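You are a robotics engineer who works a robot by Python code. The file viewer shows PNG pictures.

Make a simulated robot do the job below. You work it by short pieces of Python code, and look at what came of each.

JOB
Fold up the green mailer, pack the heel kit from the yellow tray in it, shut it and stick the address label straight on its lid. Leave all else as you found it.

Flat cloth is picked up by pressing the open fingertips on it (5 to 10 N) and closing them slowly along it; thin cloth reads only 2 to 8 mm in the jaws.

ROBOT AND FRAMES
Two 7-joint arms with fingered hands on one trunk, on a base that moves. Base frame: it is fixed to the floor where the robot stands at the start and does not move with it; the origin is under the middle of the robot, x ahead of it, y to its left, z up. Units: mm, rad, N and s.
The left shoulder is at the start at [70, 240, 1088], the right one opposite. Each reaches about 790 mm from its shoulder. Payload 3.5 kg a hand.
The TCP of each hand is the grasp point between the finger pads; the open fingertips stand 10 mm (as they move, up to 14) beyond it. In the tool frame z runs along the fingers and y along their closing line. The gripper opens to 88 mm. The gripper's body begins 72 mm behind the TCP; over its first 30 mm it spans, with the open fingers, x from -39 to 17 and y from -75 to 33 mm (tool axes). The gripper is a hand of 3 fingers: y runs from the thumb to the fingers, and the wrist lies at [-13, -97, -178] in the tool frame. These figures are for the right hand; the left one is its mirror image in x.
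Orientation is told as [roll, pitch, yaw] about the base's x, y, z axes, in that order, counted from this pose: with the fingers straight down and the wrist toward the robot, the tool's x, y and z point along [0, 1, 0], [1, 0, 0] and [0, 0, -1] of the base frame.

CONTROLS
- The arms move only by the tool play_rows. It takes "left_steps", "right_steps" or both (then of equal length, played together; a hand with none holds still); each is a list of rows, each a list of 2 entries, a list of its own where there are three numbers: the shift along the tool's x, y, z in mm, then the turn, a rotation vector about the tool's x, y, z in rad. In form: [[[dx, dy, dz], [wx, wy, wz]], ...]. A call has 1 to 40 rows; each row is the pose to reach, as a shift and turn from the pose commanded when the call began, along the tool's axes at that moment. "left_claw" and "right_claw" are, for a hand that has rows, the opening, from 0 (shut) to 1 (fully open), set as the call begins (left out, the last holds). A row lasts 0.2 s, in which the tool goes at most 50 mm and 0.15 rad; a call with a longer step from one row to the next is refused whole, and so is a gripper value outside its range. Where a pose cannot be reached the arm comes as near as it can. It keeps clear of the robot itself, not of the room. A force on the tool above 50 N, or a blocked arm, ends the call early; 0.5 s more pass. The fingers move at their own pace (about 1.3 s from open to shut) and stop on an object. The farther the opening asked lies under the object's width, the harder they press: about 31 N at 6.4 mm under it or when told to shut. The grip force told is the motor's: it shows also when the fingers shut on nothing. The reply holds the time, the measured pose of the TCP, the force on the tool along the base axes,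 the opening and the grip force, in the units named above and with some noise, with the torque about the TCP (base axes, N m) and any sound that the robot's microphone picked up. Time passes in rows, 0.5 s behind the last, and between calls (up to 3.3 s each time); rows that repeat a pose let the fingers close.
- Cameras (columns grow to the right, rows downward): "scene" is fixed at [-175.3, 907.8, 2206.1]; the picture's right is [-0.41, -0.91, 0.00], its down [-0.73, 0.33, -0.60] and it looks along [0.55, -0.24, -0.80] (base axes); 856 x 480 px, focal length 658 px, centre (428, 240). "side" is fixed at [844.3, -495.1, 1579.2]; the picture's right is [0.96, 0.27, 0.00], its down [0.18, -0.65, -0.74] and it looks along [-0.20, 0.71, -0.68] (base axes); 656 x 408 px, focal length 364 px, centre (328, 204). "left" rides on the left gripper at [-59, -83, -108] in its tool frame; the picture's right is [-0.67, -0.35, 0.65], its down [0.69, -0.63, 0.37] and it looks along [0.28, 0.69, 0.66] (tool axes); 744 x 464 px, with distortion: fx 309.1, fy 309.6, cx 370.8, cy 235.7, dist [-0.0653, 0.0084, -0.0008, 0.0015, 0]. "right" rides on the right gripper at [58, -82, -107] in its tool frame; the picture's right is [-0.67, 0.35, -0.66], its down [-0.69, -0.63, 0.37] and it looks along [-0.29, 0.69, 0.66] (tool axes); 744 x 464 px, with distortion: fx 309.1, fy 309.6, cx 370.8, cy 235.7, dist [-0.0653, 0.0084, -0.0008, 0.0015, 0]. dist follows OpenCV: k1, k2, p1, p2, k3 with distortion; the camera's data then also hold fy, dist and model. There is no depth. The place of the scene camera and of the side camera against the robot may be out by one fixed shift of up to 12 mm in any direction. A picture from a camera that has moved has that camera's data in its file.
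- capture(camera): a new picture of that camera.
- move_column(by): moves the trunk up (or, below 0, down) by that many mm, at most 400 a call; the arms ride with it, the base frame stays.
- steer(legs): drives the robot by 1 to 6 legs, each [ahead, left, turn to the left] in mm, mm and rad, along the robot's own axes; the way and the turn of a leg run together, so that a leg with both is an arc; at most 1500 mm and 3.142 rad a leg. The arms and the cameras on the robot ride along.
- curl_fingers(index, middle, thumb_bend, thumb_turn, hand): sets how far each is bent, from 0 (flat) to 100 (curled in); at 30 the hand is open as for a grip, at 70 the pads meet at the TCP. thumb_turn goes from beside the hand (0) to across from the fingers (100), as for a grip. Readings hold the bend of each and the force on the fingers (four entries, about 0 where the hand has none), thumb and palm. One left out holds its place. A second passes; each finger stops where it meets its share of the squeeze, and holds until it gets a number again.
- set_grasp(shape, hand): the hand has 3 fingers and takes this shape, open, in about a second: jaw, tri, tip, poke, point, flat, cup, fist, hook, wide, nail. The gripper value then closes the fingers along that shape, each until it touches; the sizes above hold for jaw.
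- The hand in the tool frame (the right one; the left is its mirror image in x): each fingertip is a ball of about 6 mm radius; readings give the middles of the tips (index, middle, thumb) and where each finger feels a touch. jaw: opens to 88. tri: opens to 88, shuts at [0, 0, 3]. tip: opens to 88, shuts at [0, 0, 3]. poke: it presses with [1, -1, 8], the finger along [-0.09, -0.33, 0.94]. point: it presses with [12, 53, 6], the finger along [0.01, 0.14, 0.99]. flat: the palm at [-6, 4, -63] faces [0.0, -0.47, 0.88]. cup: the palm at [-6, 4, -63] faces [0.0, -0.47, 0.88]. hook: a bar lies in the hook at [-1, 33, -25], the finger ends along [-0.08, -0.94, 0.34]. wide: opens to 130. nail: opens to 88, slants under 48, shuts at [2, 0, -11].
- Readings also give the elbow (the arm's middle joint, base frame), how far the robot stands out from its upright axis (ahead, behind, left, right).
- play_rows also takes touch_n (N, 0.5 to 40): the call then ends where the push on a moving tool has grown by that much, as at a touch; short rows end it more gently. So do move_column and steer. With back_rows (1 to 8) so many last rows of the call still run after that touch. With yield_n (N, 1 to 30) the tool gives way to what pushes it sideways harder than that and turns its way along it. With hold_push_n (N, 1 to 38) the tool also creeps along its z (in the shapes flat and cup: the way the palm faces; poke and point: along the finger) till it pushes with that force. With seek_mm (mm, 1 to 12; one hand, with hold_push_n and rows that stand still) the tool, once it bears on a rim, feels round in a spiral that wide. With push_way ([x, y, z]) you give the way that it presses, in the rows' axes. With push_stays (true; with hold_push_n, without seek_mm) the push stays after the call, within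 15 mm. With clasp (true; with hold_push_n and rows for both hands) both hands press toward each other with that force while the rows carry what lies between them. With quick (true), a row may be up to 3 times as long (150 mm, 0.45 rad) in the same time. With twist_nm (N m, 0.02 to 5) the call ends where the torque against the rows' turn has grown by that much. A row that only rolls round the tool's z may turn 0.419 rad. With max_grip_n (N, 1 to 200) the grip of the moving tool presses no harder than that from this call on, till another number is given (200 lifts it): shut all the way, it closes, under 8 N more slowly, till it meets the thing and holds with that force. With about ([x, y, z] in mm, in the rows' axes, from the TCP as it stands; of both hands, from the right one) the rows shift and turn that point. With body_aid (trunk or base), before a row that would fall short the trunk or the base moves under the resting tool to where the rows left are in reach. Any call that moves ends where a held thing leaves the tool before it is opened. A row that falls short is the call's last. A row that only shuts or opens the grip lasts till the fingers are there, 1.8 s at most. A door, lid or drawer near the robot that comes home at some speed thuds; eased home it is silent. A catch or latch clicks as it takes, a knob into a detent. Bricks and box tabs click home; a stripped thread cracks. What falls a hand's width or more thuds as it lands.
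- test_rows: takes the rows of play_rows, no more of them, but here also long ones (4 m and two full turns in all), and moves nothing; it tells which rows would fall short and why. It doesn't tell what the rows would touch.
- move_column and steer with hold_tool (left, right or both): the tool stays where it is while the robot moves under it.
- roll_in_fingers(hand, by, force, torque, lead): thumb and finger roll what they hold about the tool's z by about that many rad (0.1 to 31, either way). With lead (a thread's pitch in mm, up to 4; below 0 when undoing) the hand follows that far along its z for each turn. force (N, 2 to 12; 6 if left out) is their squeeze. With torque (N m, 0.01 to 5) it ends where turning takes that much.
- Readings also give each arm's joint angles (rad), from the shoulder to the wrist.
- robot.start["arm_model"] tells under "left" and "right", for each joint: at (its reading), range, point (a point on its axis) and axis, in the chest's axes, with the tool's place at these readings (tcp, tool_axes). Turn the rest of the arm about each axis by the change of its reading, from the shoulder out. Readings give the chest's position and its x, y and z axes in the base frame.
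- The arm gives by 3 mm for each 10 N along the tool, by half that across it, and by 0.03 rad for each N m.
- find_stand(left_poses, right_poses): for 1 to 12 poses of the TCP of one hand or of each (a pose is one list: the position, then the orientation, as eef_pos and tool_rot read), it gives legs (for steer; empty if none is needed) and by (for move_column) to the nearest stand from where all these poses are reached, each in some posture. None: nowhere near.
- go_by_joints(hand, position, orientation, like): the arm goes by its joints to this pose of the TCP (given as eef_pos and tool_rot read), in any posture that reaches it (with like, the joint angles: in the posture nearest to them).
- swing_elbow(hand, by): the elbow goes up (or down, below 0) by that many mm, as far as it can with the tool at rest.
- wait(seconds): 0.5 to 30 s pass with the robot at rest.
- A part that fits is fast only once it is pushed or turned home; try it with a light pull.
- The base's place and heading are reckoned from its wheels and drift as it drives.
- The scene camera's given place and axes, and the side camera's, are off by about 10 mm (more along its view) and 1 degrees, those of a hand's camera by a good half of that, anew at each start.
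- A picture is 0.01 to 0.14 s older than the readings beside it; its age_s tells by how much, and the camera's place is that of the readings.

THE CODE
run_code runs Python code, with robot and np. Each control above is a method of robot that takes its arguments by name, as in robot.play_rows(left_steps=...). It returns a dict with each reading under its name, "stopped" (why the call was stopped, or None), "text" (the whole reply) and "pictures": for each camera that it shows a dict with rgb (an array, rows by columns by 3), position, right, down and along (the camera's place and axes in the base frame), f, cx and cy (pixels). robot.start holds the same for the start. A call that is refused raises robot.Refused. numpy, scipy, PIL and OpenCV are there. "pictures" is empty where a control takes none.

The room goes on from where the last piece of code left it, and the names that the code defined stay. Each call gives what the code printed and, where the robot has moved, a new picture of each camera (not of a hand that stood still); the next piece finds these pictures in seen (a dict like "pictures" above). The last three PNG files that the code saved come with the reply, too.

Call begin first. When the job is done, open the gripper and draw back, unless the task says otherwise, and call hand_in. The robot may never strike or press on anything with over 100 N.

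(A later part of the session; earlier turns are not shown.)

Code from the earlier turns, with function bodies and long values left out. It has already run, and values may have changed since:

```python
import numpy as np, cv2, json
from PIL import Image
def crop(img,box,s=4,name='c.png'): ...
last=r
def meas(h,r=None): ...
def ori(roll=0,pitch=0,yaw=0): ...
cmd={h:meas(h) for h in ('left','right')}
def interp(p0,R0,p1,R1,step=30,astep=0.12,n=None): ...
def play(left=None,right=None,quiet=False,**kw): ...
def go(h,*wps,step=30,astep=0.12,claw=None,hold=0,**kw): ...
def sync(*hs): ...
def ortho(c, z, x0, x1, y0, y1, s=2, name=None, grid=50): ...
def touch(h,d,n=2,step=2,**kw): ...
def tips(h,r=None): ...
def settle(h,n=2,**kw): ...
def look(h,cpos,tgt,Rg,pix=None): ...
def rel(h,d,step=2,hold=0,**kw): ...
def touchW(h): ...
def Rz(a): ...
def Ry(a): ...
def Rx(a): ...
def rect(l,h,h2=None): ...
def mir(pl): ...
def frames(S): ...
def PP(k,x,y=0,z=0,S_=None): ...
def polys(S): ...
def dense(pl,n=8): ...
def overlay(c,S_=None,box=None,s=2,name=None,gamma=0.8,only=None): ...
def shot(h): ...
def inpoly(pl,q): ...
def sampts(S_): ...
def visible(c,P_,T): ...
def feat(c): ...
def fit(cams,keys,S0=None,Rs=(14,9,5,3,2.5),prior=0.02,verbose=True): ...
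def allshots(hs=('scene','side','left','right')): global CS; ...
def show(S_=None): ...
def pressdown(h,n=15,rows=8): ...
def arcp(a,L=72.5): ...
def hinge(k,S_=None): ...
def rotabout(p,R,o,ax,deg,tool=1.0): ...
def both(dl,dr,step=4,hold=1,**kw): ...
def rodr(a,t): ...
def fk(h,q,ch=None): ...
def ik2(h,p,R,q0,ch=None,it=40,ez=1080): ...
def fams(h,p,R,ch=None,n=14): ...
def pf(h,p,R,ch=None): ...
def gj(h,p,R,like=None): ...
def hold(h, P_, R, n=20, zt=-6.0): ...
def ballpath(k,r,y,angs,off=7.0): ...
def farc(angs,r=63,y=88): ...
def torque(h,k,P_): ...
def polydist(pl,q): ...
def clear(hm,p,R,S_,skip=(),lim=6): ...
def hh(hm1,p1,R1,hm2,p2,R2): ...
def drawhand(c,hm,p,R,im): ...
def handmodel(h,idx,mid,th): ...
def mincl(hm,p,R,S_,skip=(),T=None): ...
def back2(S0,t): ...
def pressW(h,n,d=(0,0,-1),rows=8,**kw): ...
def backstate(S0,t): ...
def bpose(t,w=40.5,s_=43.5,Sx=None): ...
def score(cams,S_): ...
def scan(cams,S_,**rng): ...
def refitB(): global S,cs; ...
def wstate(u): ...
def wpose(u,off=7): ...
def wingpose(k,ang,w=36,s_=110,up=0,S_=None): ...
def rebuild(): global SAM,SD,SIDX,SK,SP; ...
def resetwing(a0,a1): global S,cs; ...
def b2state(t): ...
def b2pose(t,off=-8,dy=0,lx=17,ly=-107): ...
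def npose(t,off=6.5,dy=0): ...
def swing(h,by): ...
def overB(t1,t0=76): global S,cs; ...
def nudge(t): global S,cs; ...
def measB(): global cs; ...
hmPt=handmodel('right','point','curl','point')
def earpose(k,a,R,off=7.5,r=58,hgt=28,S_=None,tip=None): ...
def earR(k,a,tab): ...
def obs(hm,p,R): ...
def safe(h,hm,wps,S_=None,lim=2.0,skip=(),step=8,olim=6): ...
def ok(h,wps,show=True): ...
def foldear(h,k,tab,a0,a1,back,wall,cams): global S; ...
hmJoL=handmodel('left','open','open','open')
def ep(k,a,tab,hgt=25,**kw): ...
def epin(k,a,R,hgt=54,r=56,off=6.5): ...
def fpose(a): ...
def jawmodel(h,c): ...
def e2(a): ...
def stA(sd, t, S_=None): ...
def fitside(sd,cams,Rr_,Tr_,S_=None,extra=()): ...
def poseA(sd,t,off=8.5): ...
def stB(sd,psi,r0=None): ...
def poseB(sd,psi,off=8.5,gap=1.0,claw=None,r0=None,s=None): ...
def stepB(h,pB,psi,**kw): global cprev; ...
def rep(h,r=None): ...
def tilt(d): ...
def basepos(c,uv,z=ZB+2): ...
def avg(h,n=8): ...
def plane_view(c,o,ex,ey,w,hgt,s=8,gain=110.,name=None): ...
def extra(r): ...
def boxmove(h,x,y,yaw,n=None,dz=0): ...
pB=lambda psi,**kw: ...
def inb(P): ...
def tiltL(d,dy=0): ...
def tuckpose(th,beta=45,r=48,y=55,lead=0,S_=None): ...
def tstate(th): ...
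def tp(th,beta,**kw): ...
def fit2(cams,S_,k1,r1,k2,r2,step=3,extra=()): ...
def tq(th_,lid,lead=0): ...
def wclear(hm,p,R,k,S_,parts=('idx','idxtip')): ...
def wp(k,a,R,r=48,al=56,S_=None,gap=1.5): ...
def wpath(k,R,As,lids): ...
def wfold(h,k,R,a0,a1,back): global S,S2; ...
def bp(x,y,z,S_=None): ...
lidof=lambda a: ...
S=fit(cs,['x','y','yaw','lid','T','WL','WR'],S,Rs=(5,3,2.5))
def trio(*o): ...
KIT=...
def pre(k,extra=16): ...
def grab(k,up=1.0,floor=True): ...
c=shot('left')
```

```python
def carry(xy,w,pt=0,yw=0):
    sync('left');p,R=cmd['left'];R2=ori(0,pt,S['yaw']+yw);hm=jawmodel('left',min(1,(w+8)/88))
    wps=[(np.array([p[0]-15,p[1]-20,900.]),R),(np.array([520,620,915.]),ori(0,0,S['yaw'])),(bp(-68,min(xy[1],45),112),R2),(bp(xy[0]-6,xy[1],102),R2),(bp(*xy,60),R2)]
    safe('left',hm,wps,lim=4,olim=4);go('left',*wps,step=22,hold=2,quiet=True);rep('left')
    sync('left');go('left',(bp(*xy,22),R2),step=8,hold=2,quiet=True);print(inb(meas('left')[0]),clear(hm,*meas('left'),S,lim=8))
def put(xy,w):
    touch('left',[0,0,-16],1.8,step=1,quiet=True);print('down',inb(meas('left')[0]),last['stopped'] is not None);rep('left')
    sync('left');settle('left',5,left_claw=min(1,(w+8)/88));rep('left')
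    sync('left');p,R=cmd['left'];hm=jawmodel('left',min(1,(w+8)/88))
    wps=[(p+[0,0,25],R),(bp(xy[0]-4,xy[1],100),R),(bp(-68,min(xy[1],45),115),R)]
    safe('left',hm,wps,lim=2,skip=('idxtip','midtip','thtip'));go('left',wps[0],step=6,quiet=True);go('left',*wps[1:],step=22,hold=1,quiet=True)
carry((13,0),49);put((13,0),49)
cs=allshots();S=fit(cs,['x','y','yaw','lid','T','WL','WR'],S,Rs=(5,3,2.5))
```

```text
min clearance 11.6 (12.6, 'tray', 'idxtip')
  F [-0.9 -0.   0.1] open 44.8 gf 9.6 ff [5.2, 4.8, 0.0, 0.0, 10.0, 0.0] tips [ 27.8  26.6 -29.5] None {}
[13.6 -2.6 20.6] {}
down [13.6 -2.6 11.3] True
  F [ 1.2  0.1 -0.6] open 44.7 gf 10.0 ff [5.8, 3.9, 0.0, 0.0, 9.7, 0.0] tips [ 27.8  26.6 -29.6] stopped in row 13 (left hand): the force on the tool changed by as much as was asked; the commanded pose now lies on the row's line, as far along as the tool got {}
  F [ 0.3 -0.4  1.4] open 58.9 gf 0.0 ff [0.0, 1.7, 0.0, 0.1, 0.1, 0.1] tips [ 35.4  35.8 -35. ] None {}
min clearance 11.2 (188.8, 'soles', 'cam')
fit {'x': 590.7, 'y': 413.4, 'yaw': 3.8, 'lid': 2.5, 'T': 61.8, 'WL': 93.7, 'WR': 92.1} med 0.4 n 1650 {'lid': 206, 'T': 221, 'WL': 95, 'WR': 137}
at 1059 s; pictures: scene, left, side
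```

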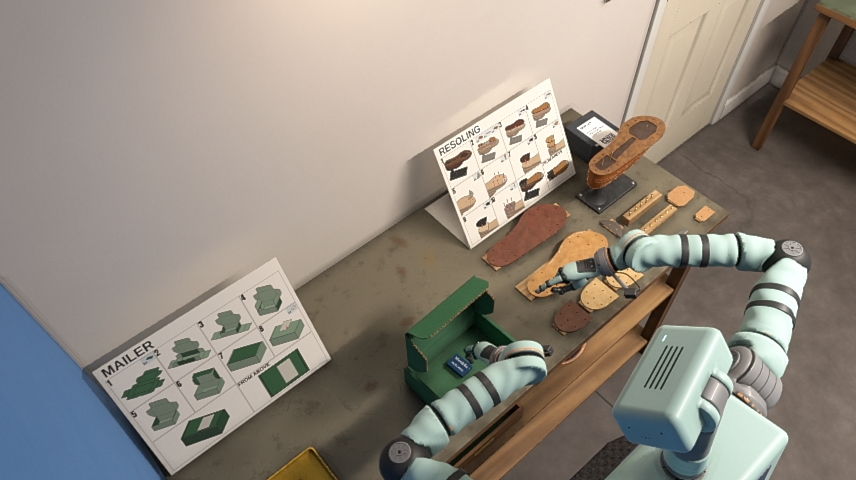

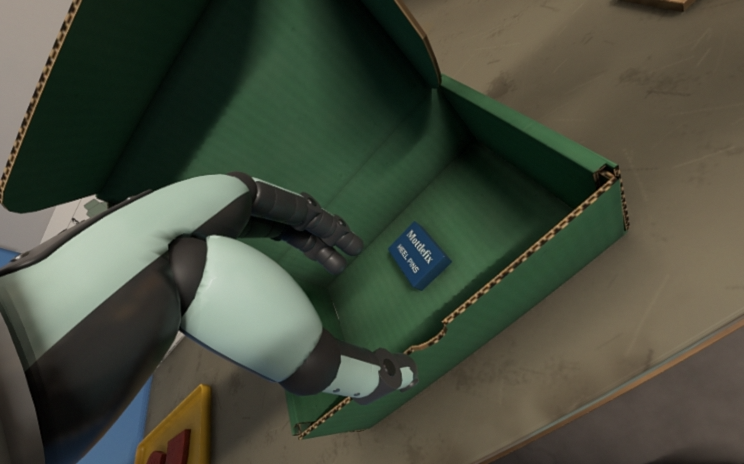

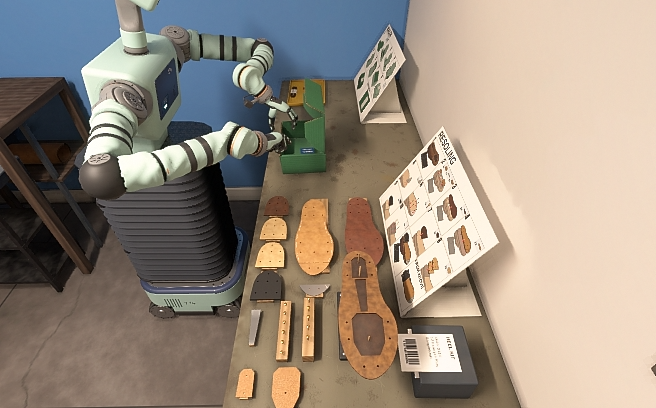

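```python
sync();wps=[(np.array([500,90,970.]),ori(0,-10,45))];safe('right',hmPt,wps);go('right',*wps,quiet=True)
def leave():
    sync('left');wps=[(np.array([515,640,925.]),ori(0,0,5))];safe('left',hmJoL,wps,lim=4);go('left',*wps,quiet=True)
leave();pre('heelB');grab('heelB',up=.8)
c=shot('left');crop(c['rgb'],(180,100,620,440),3,'a.png')
```

```text
min clearance 102.1 (143.4, 'soles', 'idxtip')
min clearance 18.1 (146.9, 'tray', 'midtip')
min clearance 32.8 (9.6, 'tray', 'idxtip')
t=1067.6 stopped=None robotB [ 57.5 393.2  -0.1] out [606.0, 263.0, 582.0, 598.0] trunk [-198.0, 256.0]
  left p [598.2 874.9 819.2] rpy [ 0.   0.1 -3.8] F [ 0.3 -0.3 -0.3] open 76.6 gf 0.1 ff [0.0, 0.0, 0.1, 0.0, 0.1, 0.0] elb [ 226.3  914.7 1092.4]
  >> left joints allow a turn about the tool's z of: [1.396, -1.92]
[[641.7 867.1 815.2]
 [642.6 880.8 816.5]
 [553.9 877.9 816.5]] [0.689, 1.48, -0.803, 1.508, 1.593, -0.71, 0.387]
floor [597.6 876.1 813.9] [809.9 811.2 811.2] True [0.1, 0.2, 0.1, 0.1, 0.0, 0.0]
  F [-0.7  0.7  0. ] open 55.2 gf 10.6 ff [5.4, 3.5, 0.0, 0.0, 9.0, 0.1] tips [ 33.2  33.3 -35.6] None {}
  F [-0.  -0.1 -0.1] open 55.4 gf 9.7 ff [5.4, 3.6, 0.1, 0.0, 9.0, 0.0] tips [ 33.2  33.3 -35.6] None {}
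at 1075 s; pictures: scene, right, left, side, a.png
```

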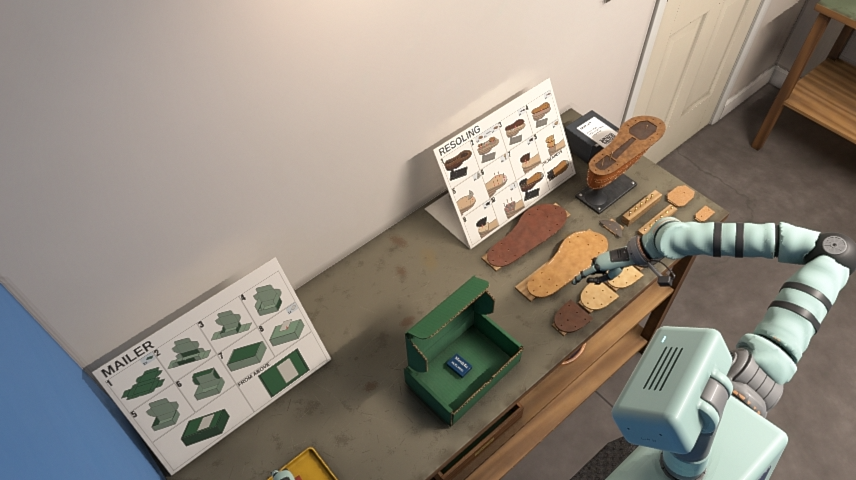

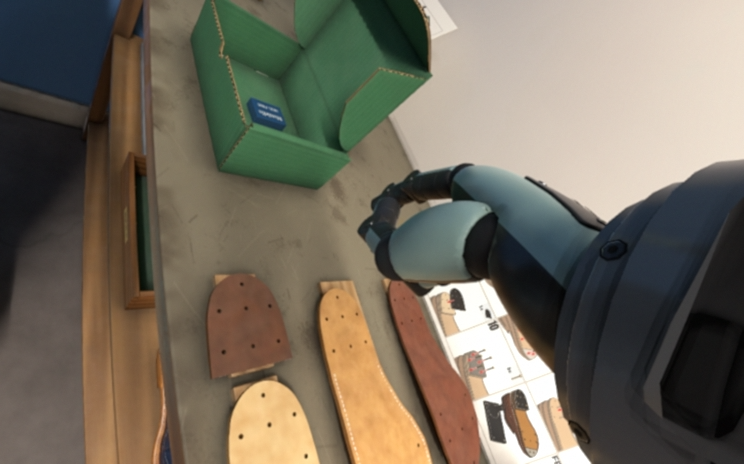

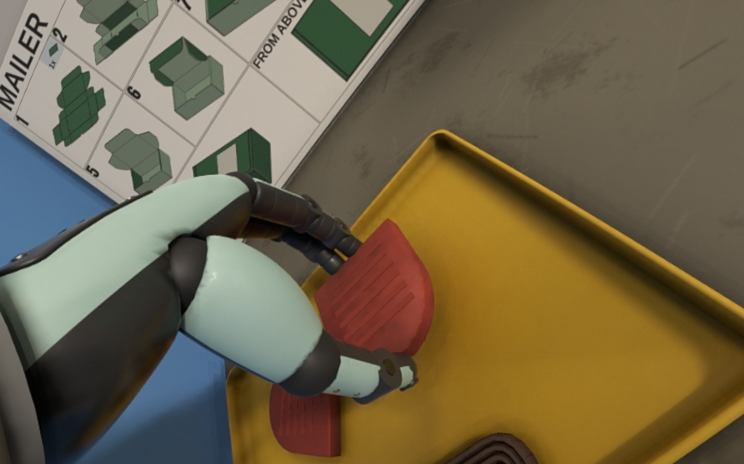

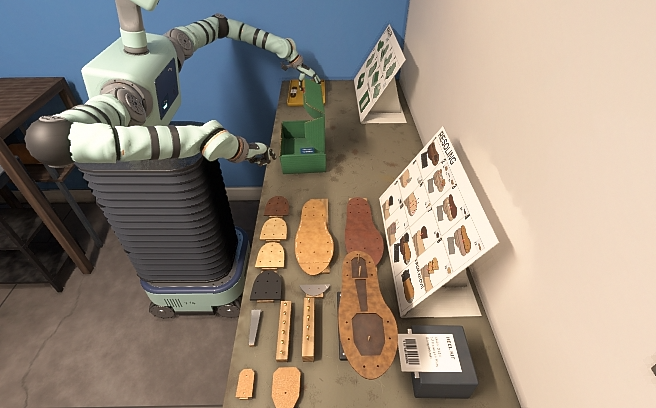

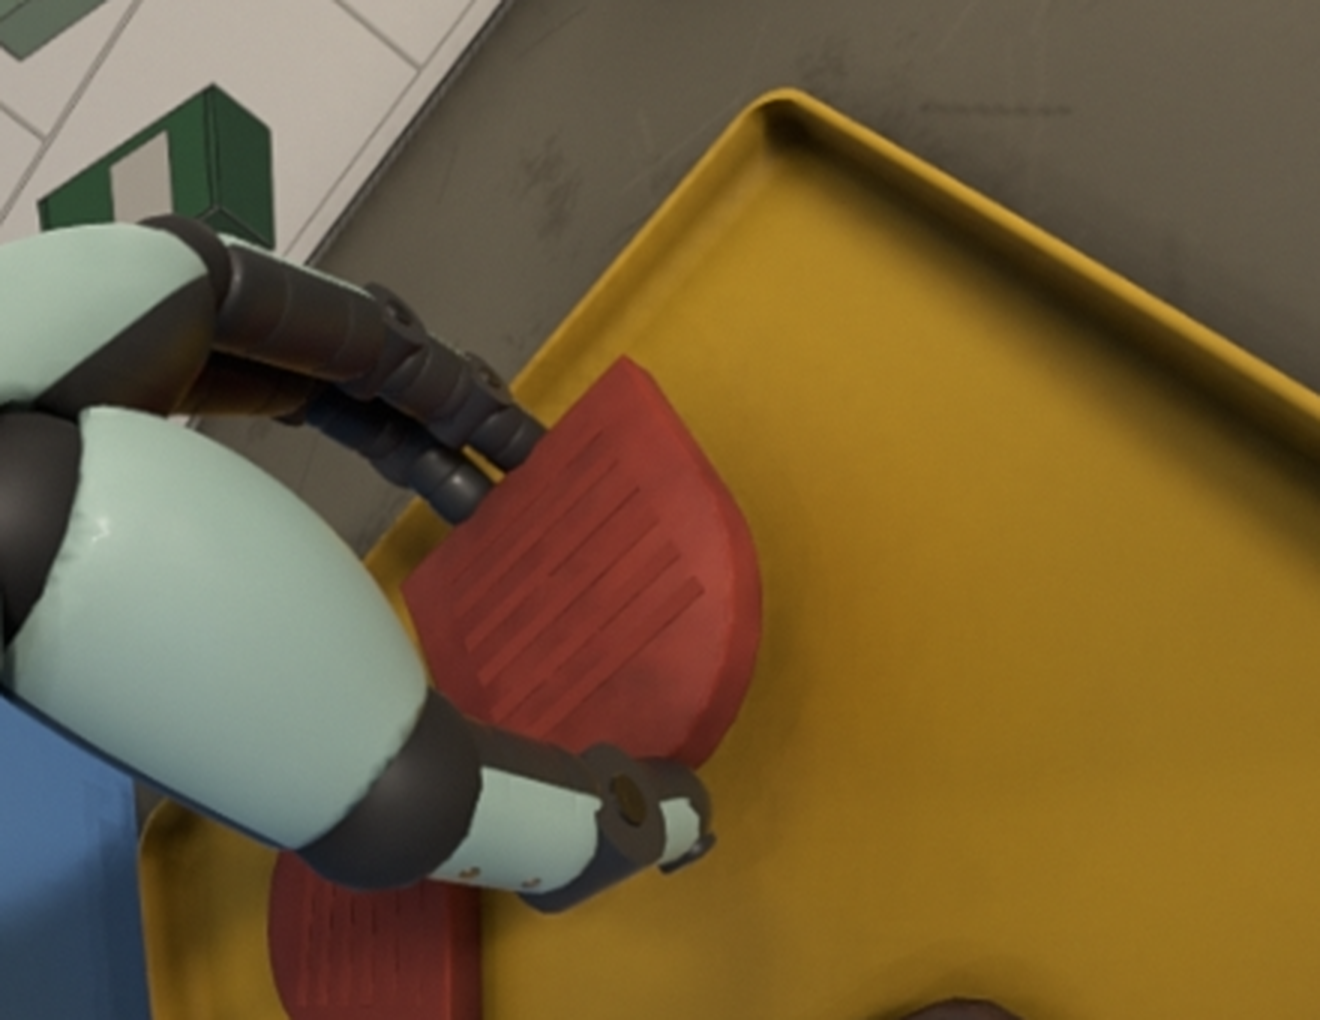

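```python
carry((11,-57),57);put((11,-57),57)
cB=shot('left');Image.fromarray(cB['rgb']).save('b.png')
leave()
go('left',(np.array([580,860,900.]),ori(0,0,45)),quiet=True)
pre('heelA')
c=shot('left');crop(c['rgb'],(180,100,620,440),3,'a.png')
```

```text
min clearance 13.3 (13.5, 'tray', 'idxtip')
  F [ 0.1 -0.4 -0.4] open 55.4 gf 10.1 ff [5.5, 3.6, 0.0, 0.1, 9.1, 0.0] tips [ 33.2  32.5 -34.3] None {}
[ 10.4 -56.4  21.5] {}
down [ 11.9 -57.   10.5] True
  F [ 0.1 -0.2  0.2] open 55.3 gf 9.9 ff [5.0, 4.0, 0.0, 0.1, 9.2, 0.1] tips [ 32.4  32.5 -35. ] stopped in row 13 (left hand): the force on the tool changed by as much as was asked; the commanded pose now lies on the row's line, as far along as the tool got {}
  F [0.  0.  0.3] open 65.1 gf 0.0 ff [0.1, 0.0, 0.0, 0.0, 0.1, 0.0] tips [ 38.4  37.8 -39.1] None {}
min clearance 12.1 (144.8, 'soles', 'cam')
min clearance 18.2 (146.9, 'tray', 'midtip')
min clearance 32.8 (9.6, 'tray', 'idxtip')
t=1101.0 stopped=None robotB [ 57.5 393.2  -0.1] out [587.0, 263.0, 633.0, 598.0] trunk [-197.0, 257.0]
  left p [607.4 961.6 820.1] rpy [ 0.3 -0.2 62. ] F [-0.3  0.4 -0.6] open 76.7 gf 0.0 ff [0.0, 0.0, 0.0, 0.0, 0.0, 0.1] elb [ 269.2  897.5 1064.1]
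  >> left joints allow a turn about the tool's z of: [1.745, -1.047]
[[ 632.3  998.5  817.2]
 [ 620.5 1004.9  817.6]
 [ 585.7  921.7  816.8]] [0.829, 1.323, -0.813, 1.325, 1.211, -1.415, 1.841]
at 1101 s; pictures: scene, left, side, b.png, a.png
```

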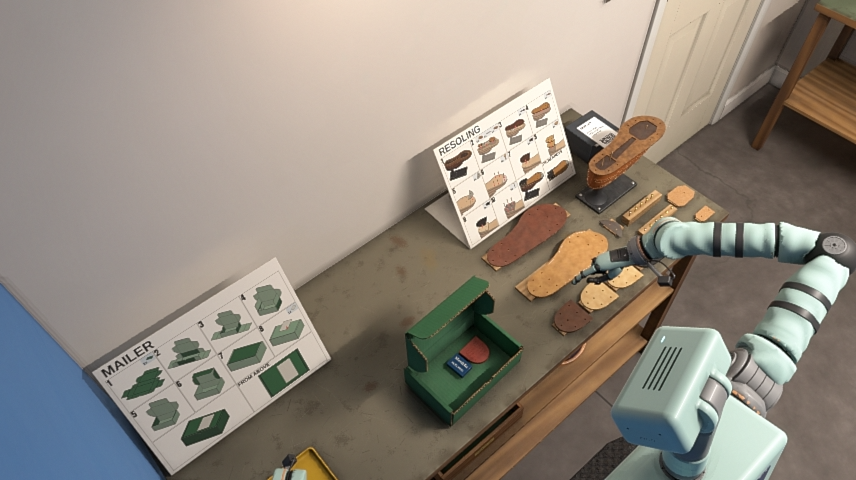

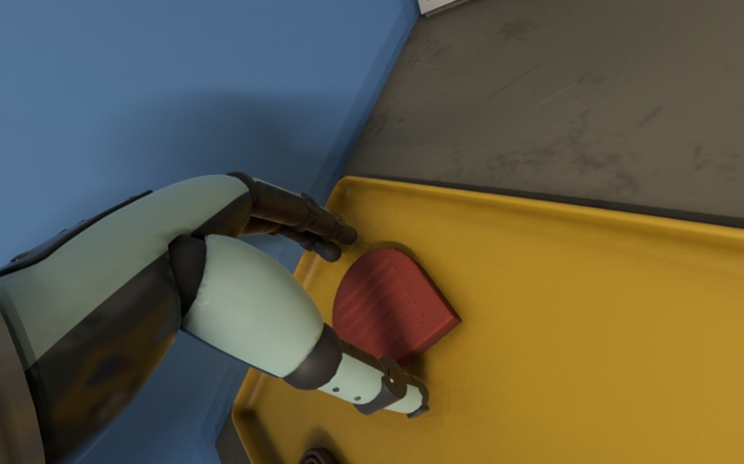

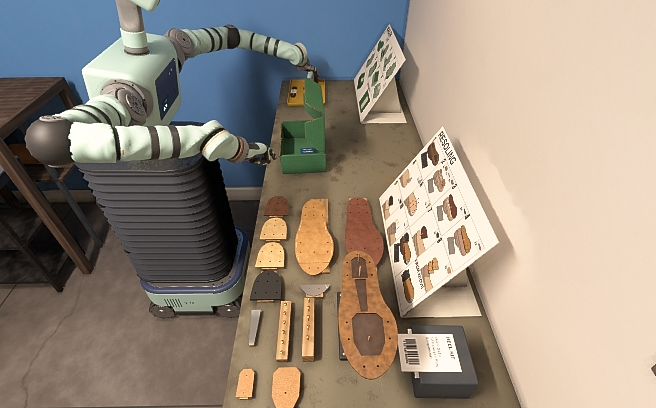

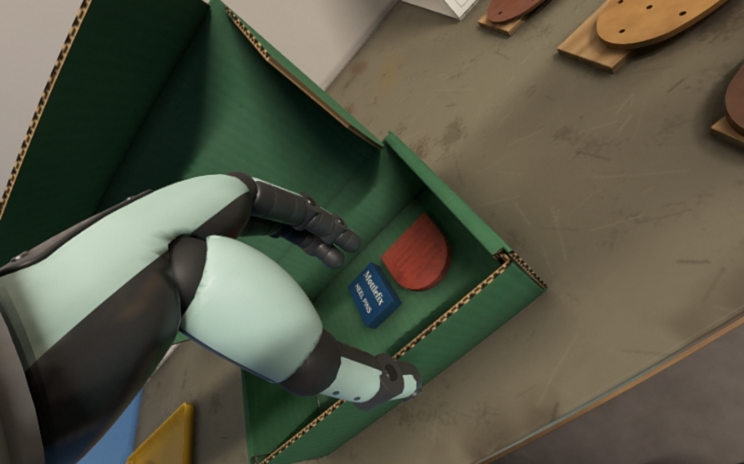

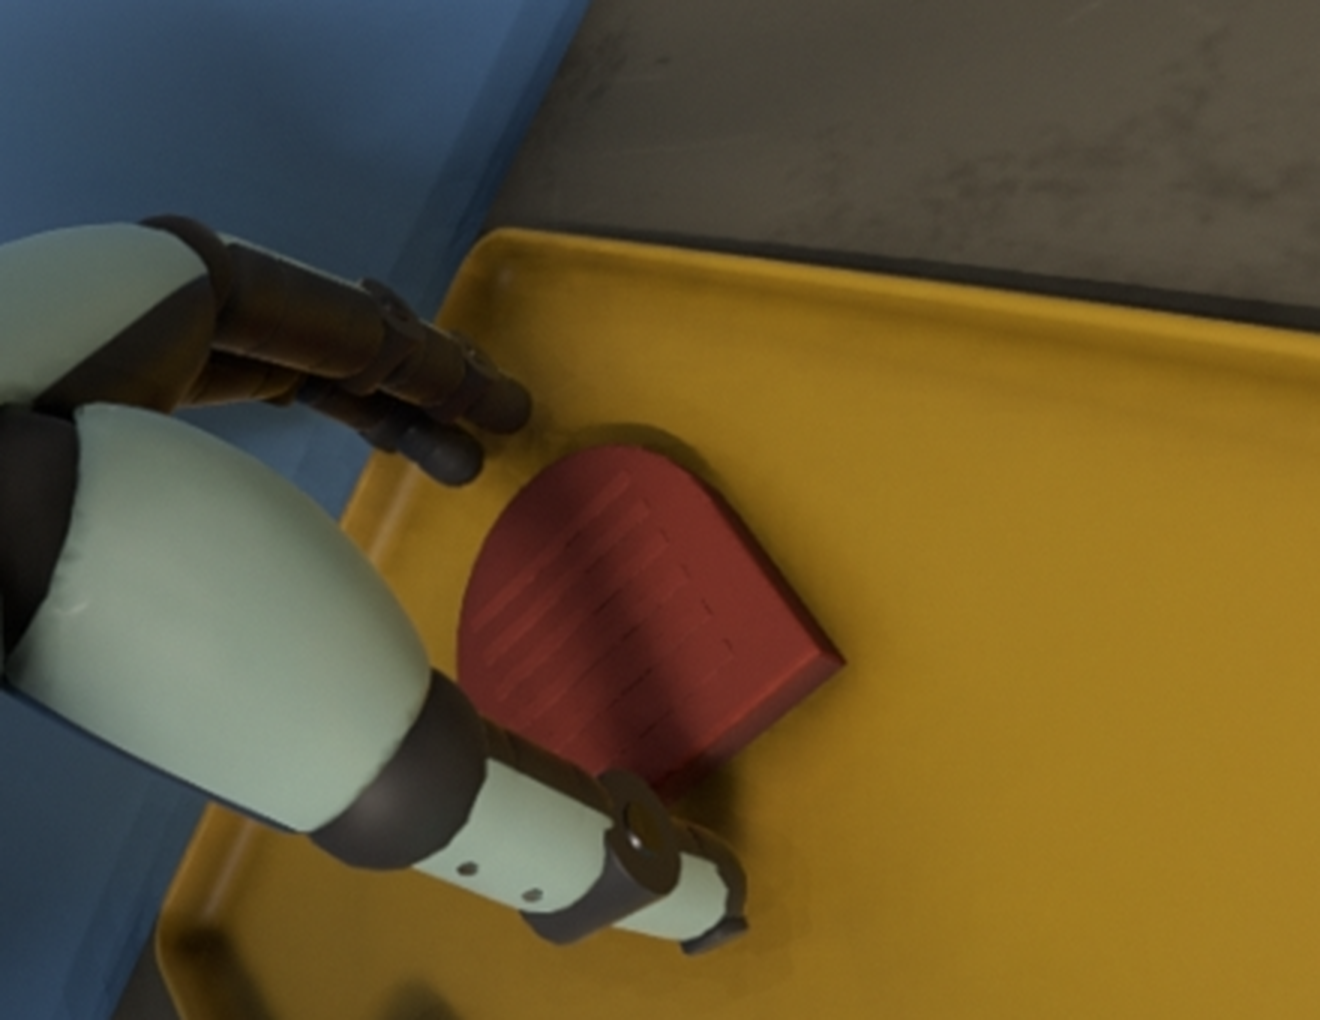

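```python
grab('heelA',up=.8)
c=shot('left');crop(c['rgb'],(180,100,620,440),3,'a.png')
```

```text
floor [607.1 964.5 814.8] [811.9 812.3 811.5] True [0.1, 0.0, 0.0, 0.1, 0.1, 0.0]
  F [ 0.1 -0.  -0.7] open 54.3 gf 10.4 ff [5.6, 3.6, 0.0, 0.1, 9.4, 0.0] tips [ 32.2  32.3 -35.6] None {}
  F [-0.1 -0.6  0.1] open 53.1 gf 10.2 ff [6.2, 3.7, 0.1, 0.1, 9.6, 0.1] tips [ 31.9  32.3 -35.6] None {}
at 1108 s; pictures: scene, left, side, a.png
```

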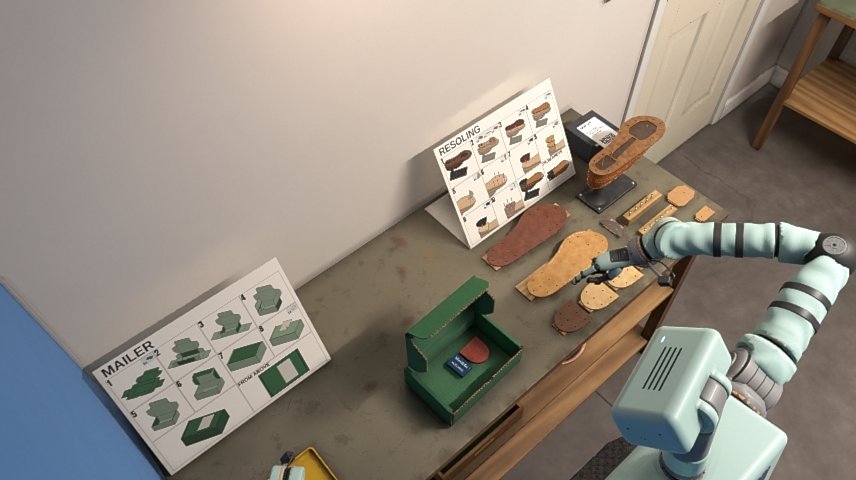

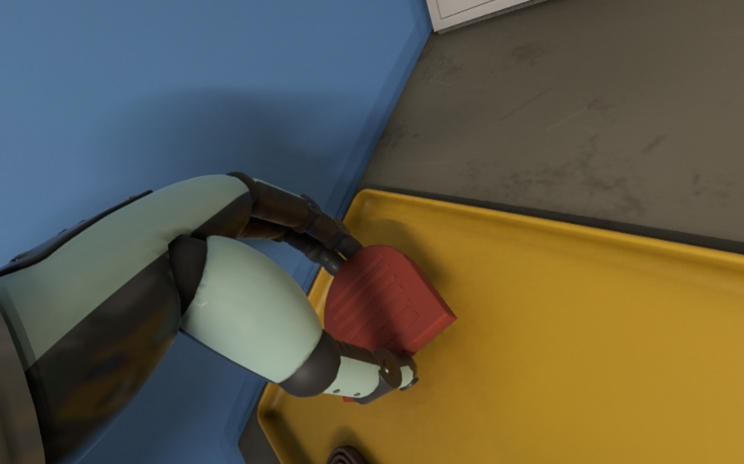

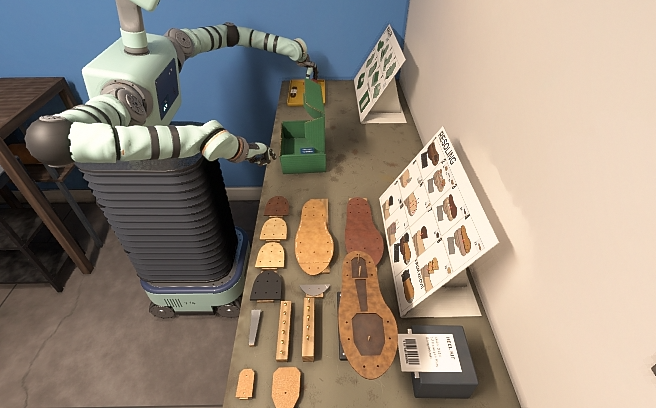

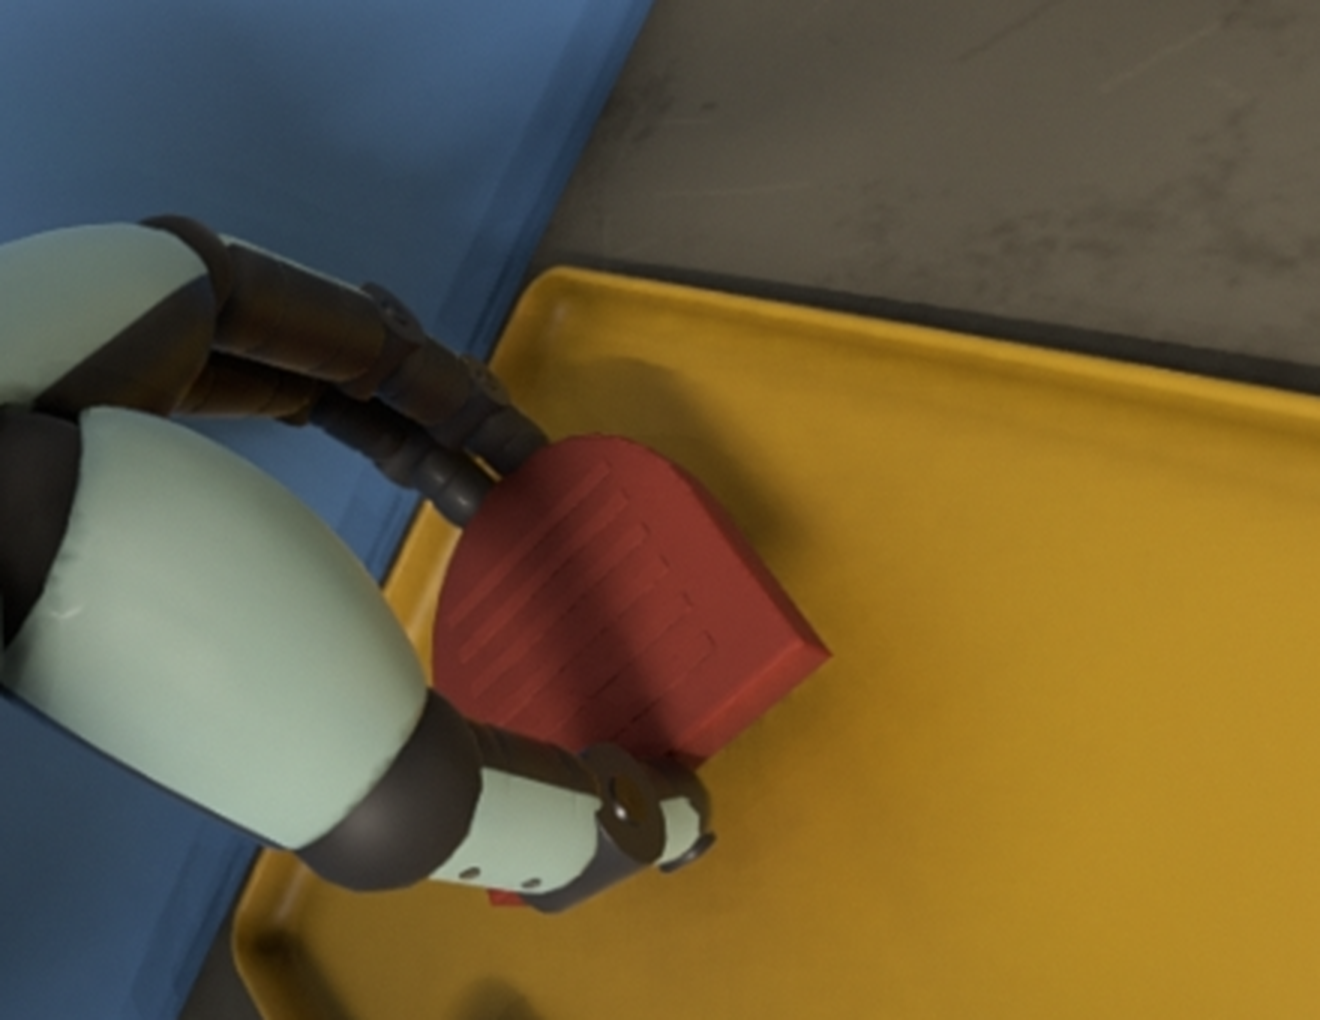

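```python
carry((12,55),56);put((12,55),56)
cB=shot('left');Image.fromarray(cB['rgb']).save('b.png')
leave()
R=ori(0,12,-2);tipm=np.array([2,28,3.])
p=np.array([521.5,913.4,813.5+7+10])-R@tipm
wps=[(p+[0,-30,60],R),(p,R)];hm=jawmodel('left',.5)
safe('left',hm,wps,lim=8,olim=-2);go('left',wps[0],claw=.5,quiet=True,hold=1);go('left',wps[1],step=12,hold=3);print(tips('left'))
c=shot('left');crop(c['rgb'],(180,100,620,440),3,'a.png')
```

```text
min clearance 12.3 (11.0, 'tray', 'idxtip')
  F [-0.  -0.4 -0.5] open 54.9 gf 10.5 ff [5.3, 4.0, 0.1, 0.1, 9.2, 0.1] tips [ 32.2  32.3 -33.6] None {}
[11.6 55.4 19.7] {}
down [13.8 54.3 11.8] True
  F [ 0.2 -0.5  0.5] open 55.5 gf 10.5 ff [5.3, 3.8, 0.1, 0.0, 8.9, 0.0] tips [ 31.6  32.3 -35. ] stopped in row 13 (left hand): the force on the tool changed by as much as was asked; the commanded pose now lies on the row's line, as far along as the tool got {}
  F [ 0.4 -0.2 -0.2] open 62.4 gf 0.1 ff [0.1, 0.4, 0.1, 0.0, 0.1, 0.1] tips [ 35.3  35.9 -37.8] None {}
min clearance 11.0 (217.3, 'cardM', 'mid')
min clearance 19.9 (146.9, 'tray', 'midtip')
min clearance 23.7 (0.5, 'tray', 'idxtip')
t=1133.0 stopped=None robotB [ 57.5 393.2  -0.1] out [500.0, 263.0, 606.0, 598.0] trunk [-197.0, 257.0]
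  left p [494.5 910.3 837.9] rpy [-0.1 12.  -2.1] F [-0.  -0.7  0.1] open 43.2 gf 0.1 ff [0.0, 0.0, 0.1, 0.1, 0.0, 0.0] elb [ 177.6  924.2 1161.7]
  >> left joints allow a turn about the tool's z of: [1.745, -1.745]
[[520.9 905.  828.3]
 [522.2 919.3 829. ]
 [466.2 910.6 839.9]]
at 1133 s; pictures: scene, left, side, b.png, a.png
```

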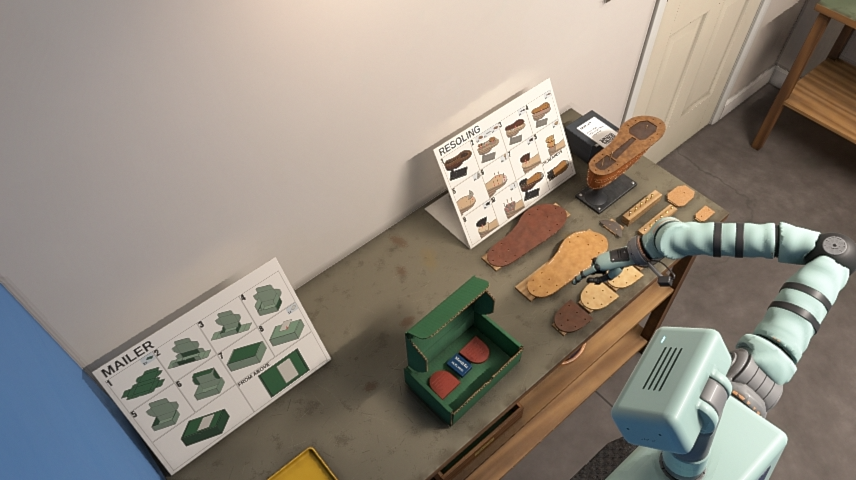

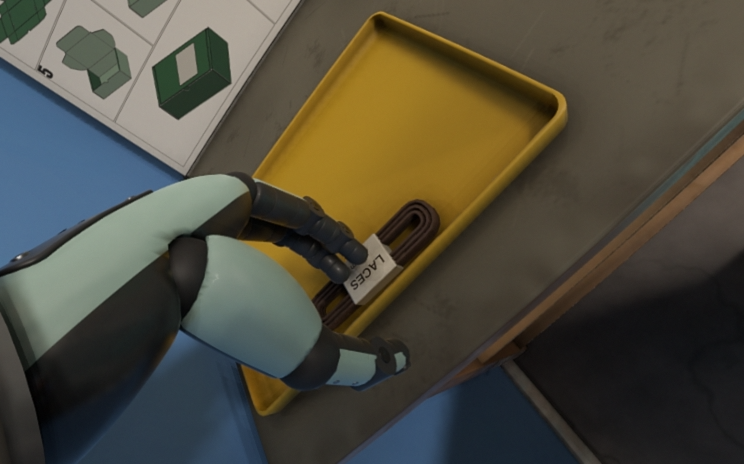

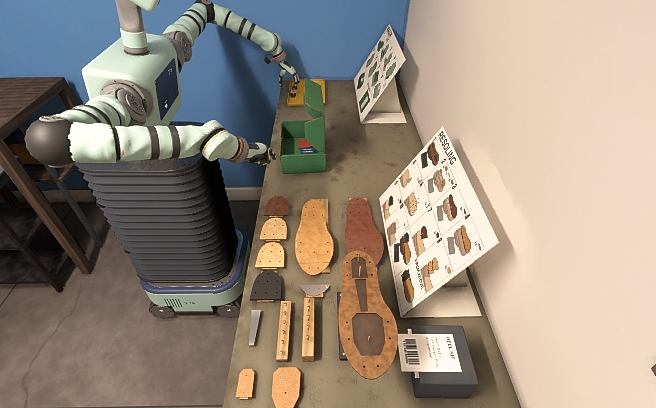

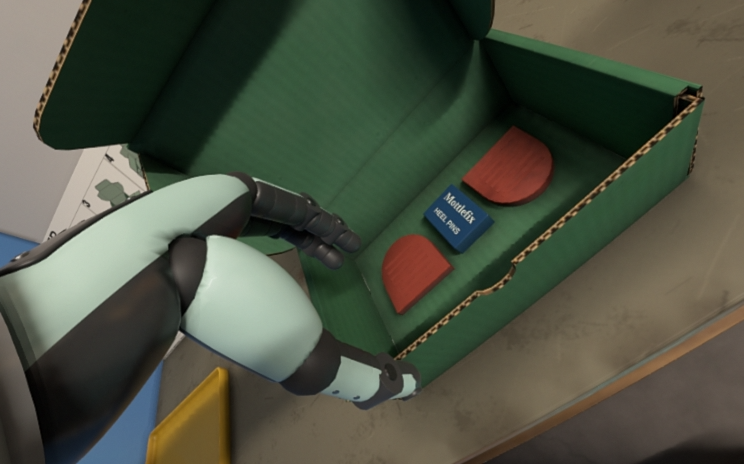

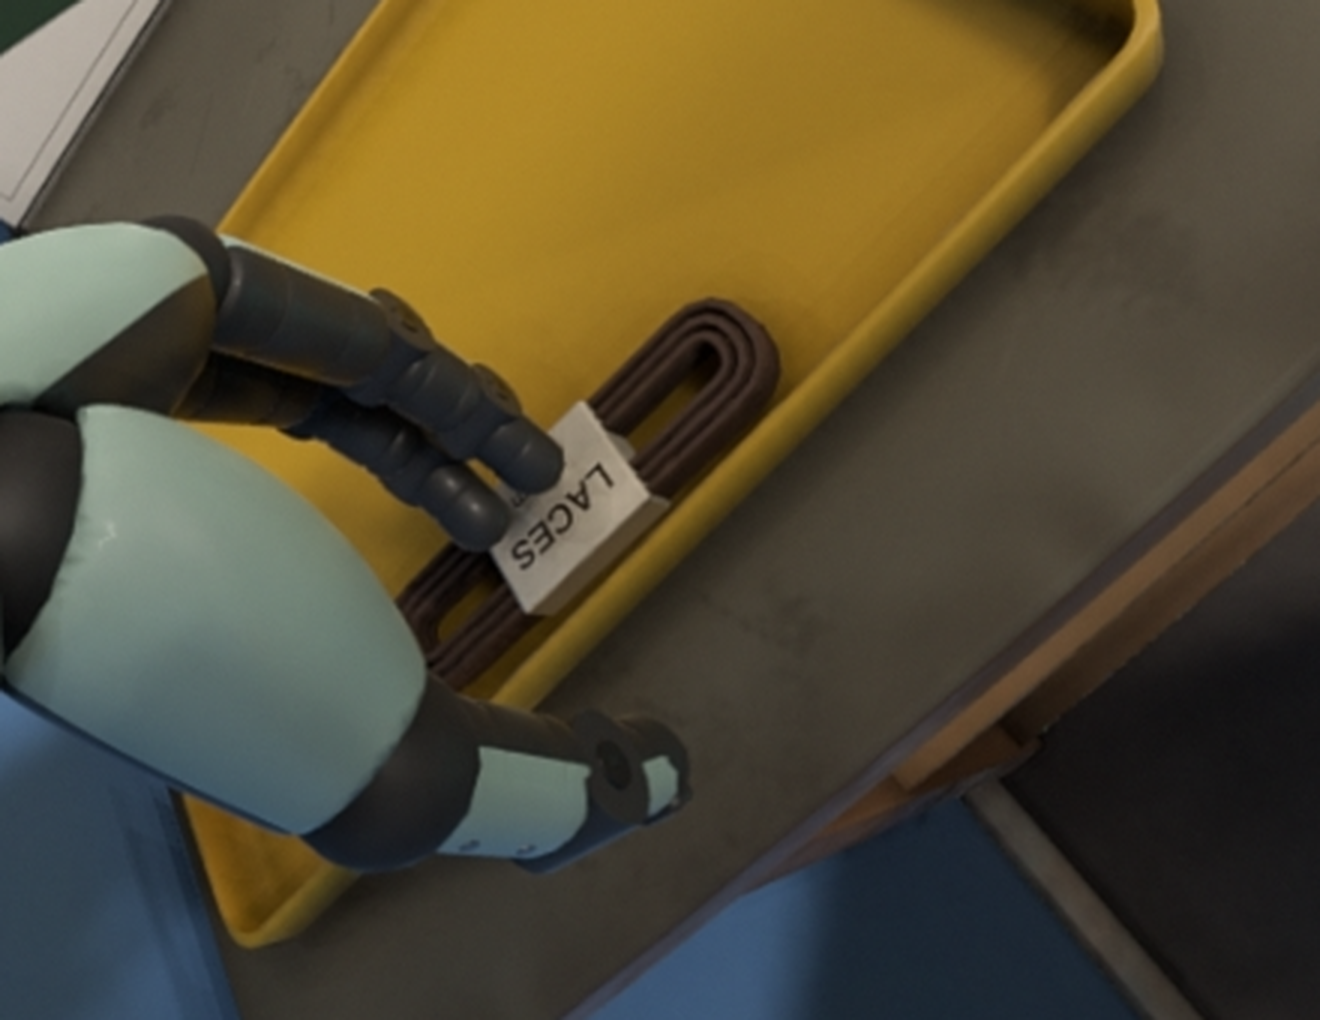

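```python
sync('left');rel('left',[-2,1.5,0],hold=1,quiet=True)
touch('left',[0,0,-12],1.6,step=1,quiet=True);rep('left');print(tips('left'))
p,R=cmd['left']
play(left=[(p,R)]*2+interp(p,R,p+[22,0,0],R,2.5)+[(p+[22,0,0],R)],hold_push_n=1.5,push_way=list(map(float,R.T@np.array([0,0,-1.]))));print(tips('left'))
rel('left',[0,0,25],step=8,quiet=True)
p,R=look('left',np.array((490,830,960.)),(550,913,810),ori(0,0,15));safe('left',jawmodel('left',.5),[(p,R)],lim=8,olim=3);go('left',(p,R),hold=3,quiet=True)
cL=avg('left',3);_=ortho(cL,813.5,470,700,760,1060,s=4,name='a.png',grid=20)
```

```text
F [ 0.3 -0.1  0.1] open 43.2 gf 0.0 ff [0.0, 0.1, 0.1, 0.1, 0.1, 0.0] tips [ 28.   28.6 -28.1] stopped in row 12 (left hand): the force on the tool changed by as much as was asked; the commanded pose now lies on the row's line, as far along as the tool got {}
[[518.3 907.5 819.9]
 [519.6 921.9 820.6]
 [463.6 913.2 831.5]]
t=1139.7 stopped=None robotB [ 57.6 393.2  -0.1] out [519.0, 263.0, 605.0, 598.0] trunk [-197.0, 258.0]
  left p [513.8 911.1 828.4] rpy [-0.1 11.9 -1.9] F [ 0.4 -0.9  0.5] open 43.9 gf 0.0 ff [0.1, 0.4, 0.0, 0.0, 0.0, 0.0] elb [ 189.5  928.5 1134.1]
  >> left joints allow a turn about the tool's z of: [1.571, -1.92]
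[[541.2 905.3 819.5]
 [540.1 919.3 820.2]
 [485.5 911.3 830.4]]
min clearance 41.2 (18.0, 'tray', 'idxtip')
at 1143 s; pictures: scene, left, side, a.png
```

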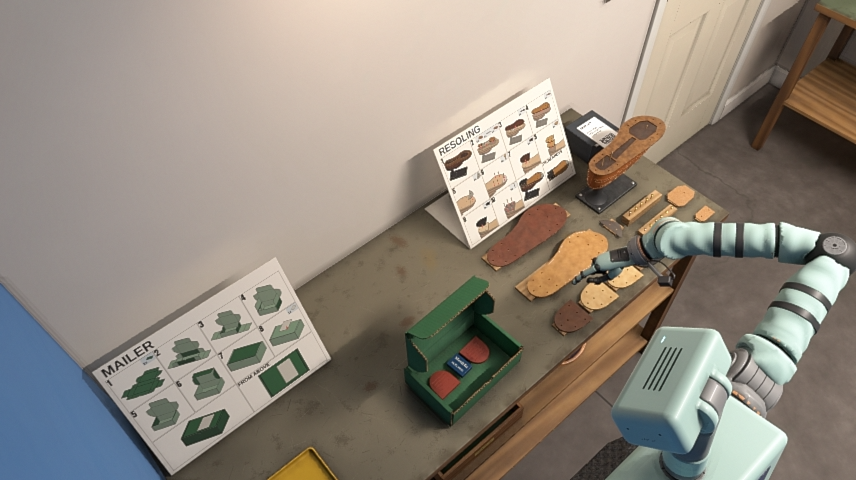

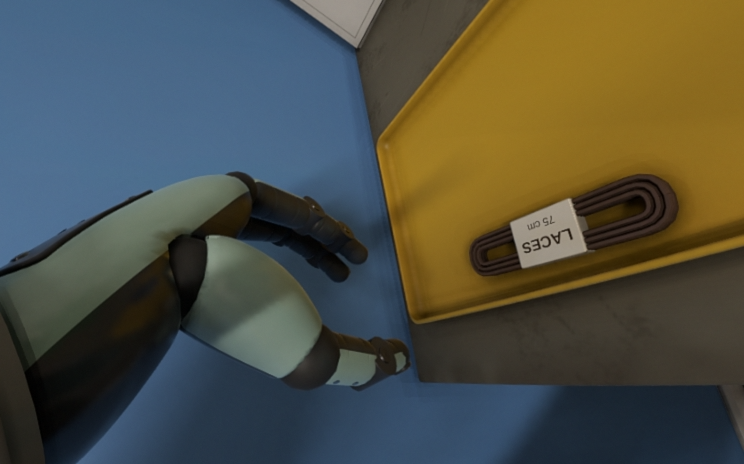

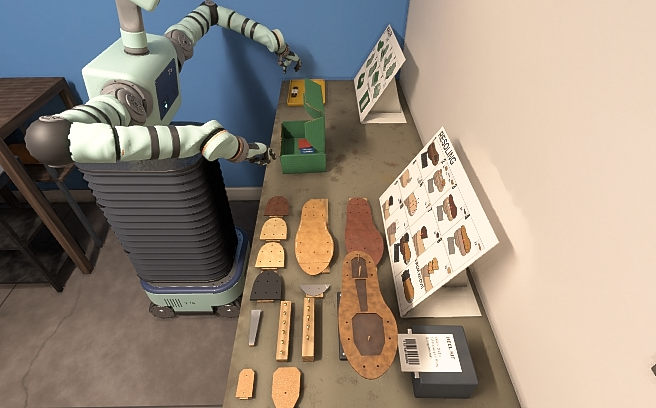

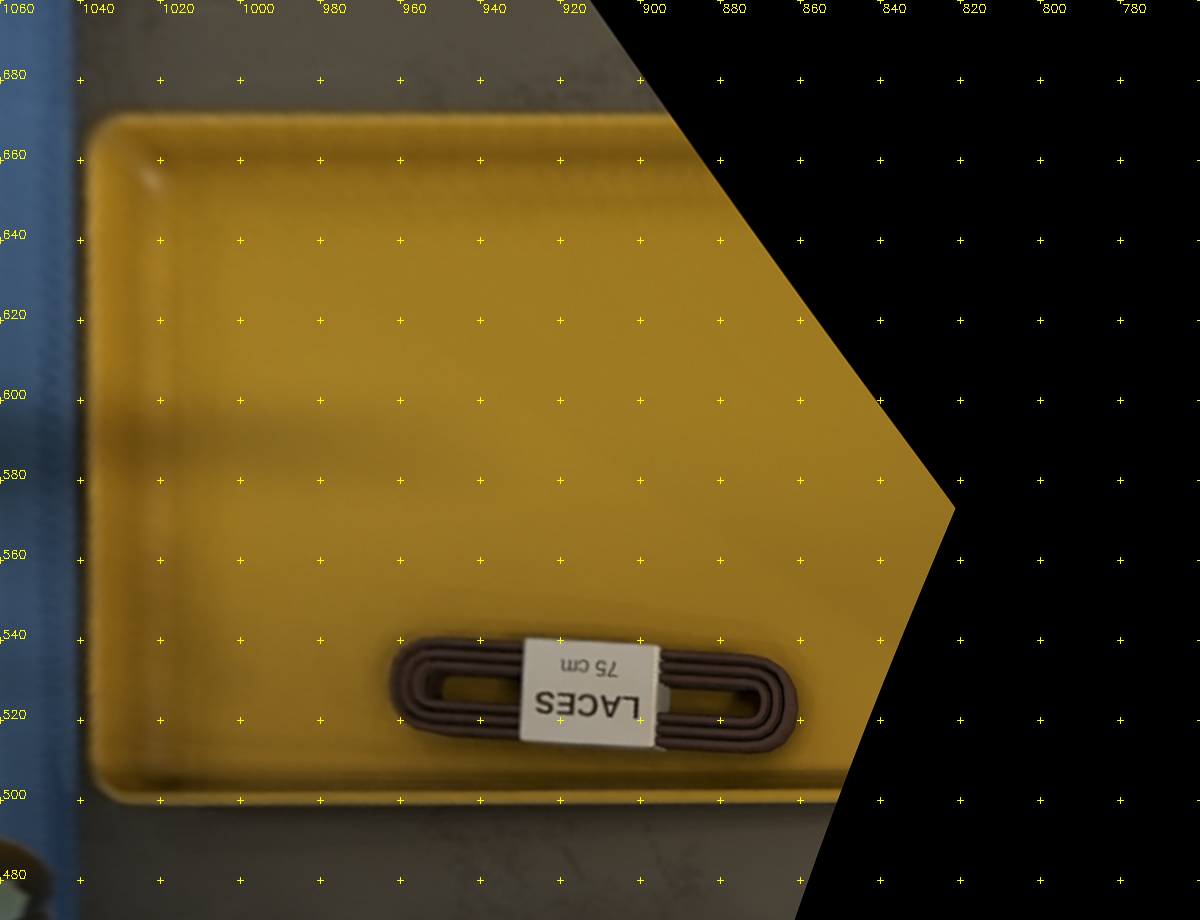

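```python
R=ori(0,12,-2.5);p=np.array([509.3,913,830.])-R@tipm
wps=[(p+[0,0,25],R),(p,R)];safe('left',jawmodel('left',.5),wps,lim=8,olim=-2);go('left',*wps,step=15,hold=3,quiet=True)
sync('left');t=tips('left')[:2].mean(0);rel('left',[509.3-t[0],913-t[1],0],hold=2,quiet=True);print(tips('left'))
touch('left',[0,0,-15],1.8,step=1,quiet=True);rep('left');print(tips('left'))
rel('left',[4,0,0],step=1,quiet=True,touch_n=4);rel('left',[18,0,-1.5],step=2,quiet=True,touch_n=4);rep('left');print(tips('left'))
sync('left');rel('left',[-2,0,25],step=8,quiet=True)
p,R=look('left',np.array((490,830,960.)),(550,913,810),ori(0,0,15));go('left',(p,R),hold=3,quiet=True)
cL=avg('left',3);_=ortho(cL,813.5,470,700,760,1060,s=4,name='a.png',grid=20)
```

```text
min clearance 23.2 (0.0, 'tray', 'idxtip')
[[506.2 906.2 829.4]
 [507.5 921.2 829.7]
 [451.7 913.6 840.3]]
  F [ 0.1 -0.7 -0.5] open 43.7 gf 0.0 ff [0.6, 0.9, 0.0, 0.1, 0.1, 0.0] tips [ 28.2  28.3 -28.1] None {}
[[505.6 904.8 817.9]
 [506.3 919.5 817.5]
 [450.5 911.9 828.1]]
  F [-1.8  1.3  2.5] open 43.4 gf 0.1 ff [0.0, 2.2, 0.0, 0.0, 0.1, 0.0] tips [ 27.9  26.6 -28.1] None {}
[[528.  904.8 814.9]
 [527.4 920.1 815. ]
 [473.3 912.1 825.3]]
at 1156 s; pictures: scene, side, a.png
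```

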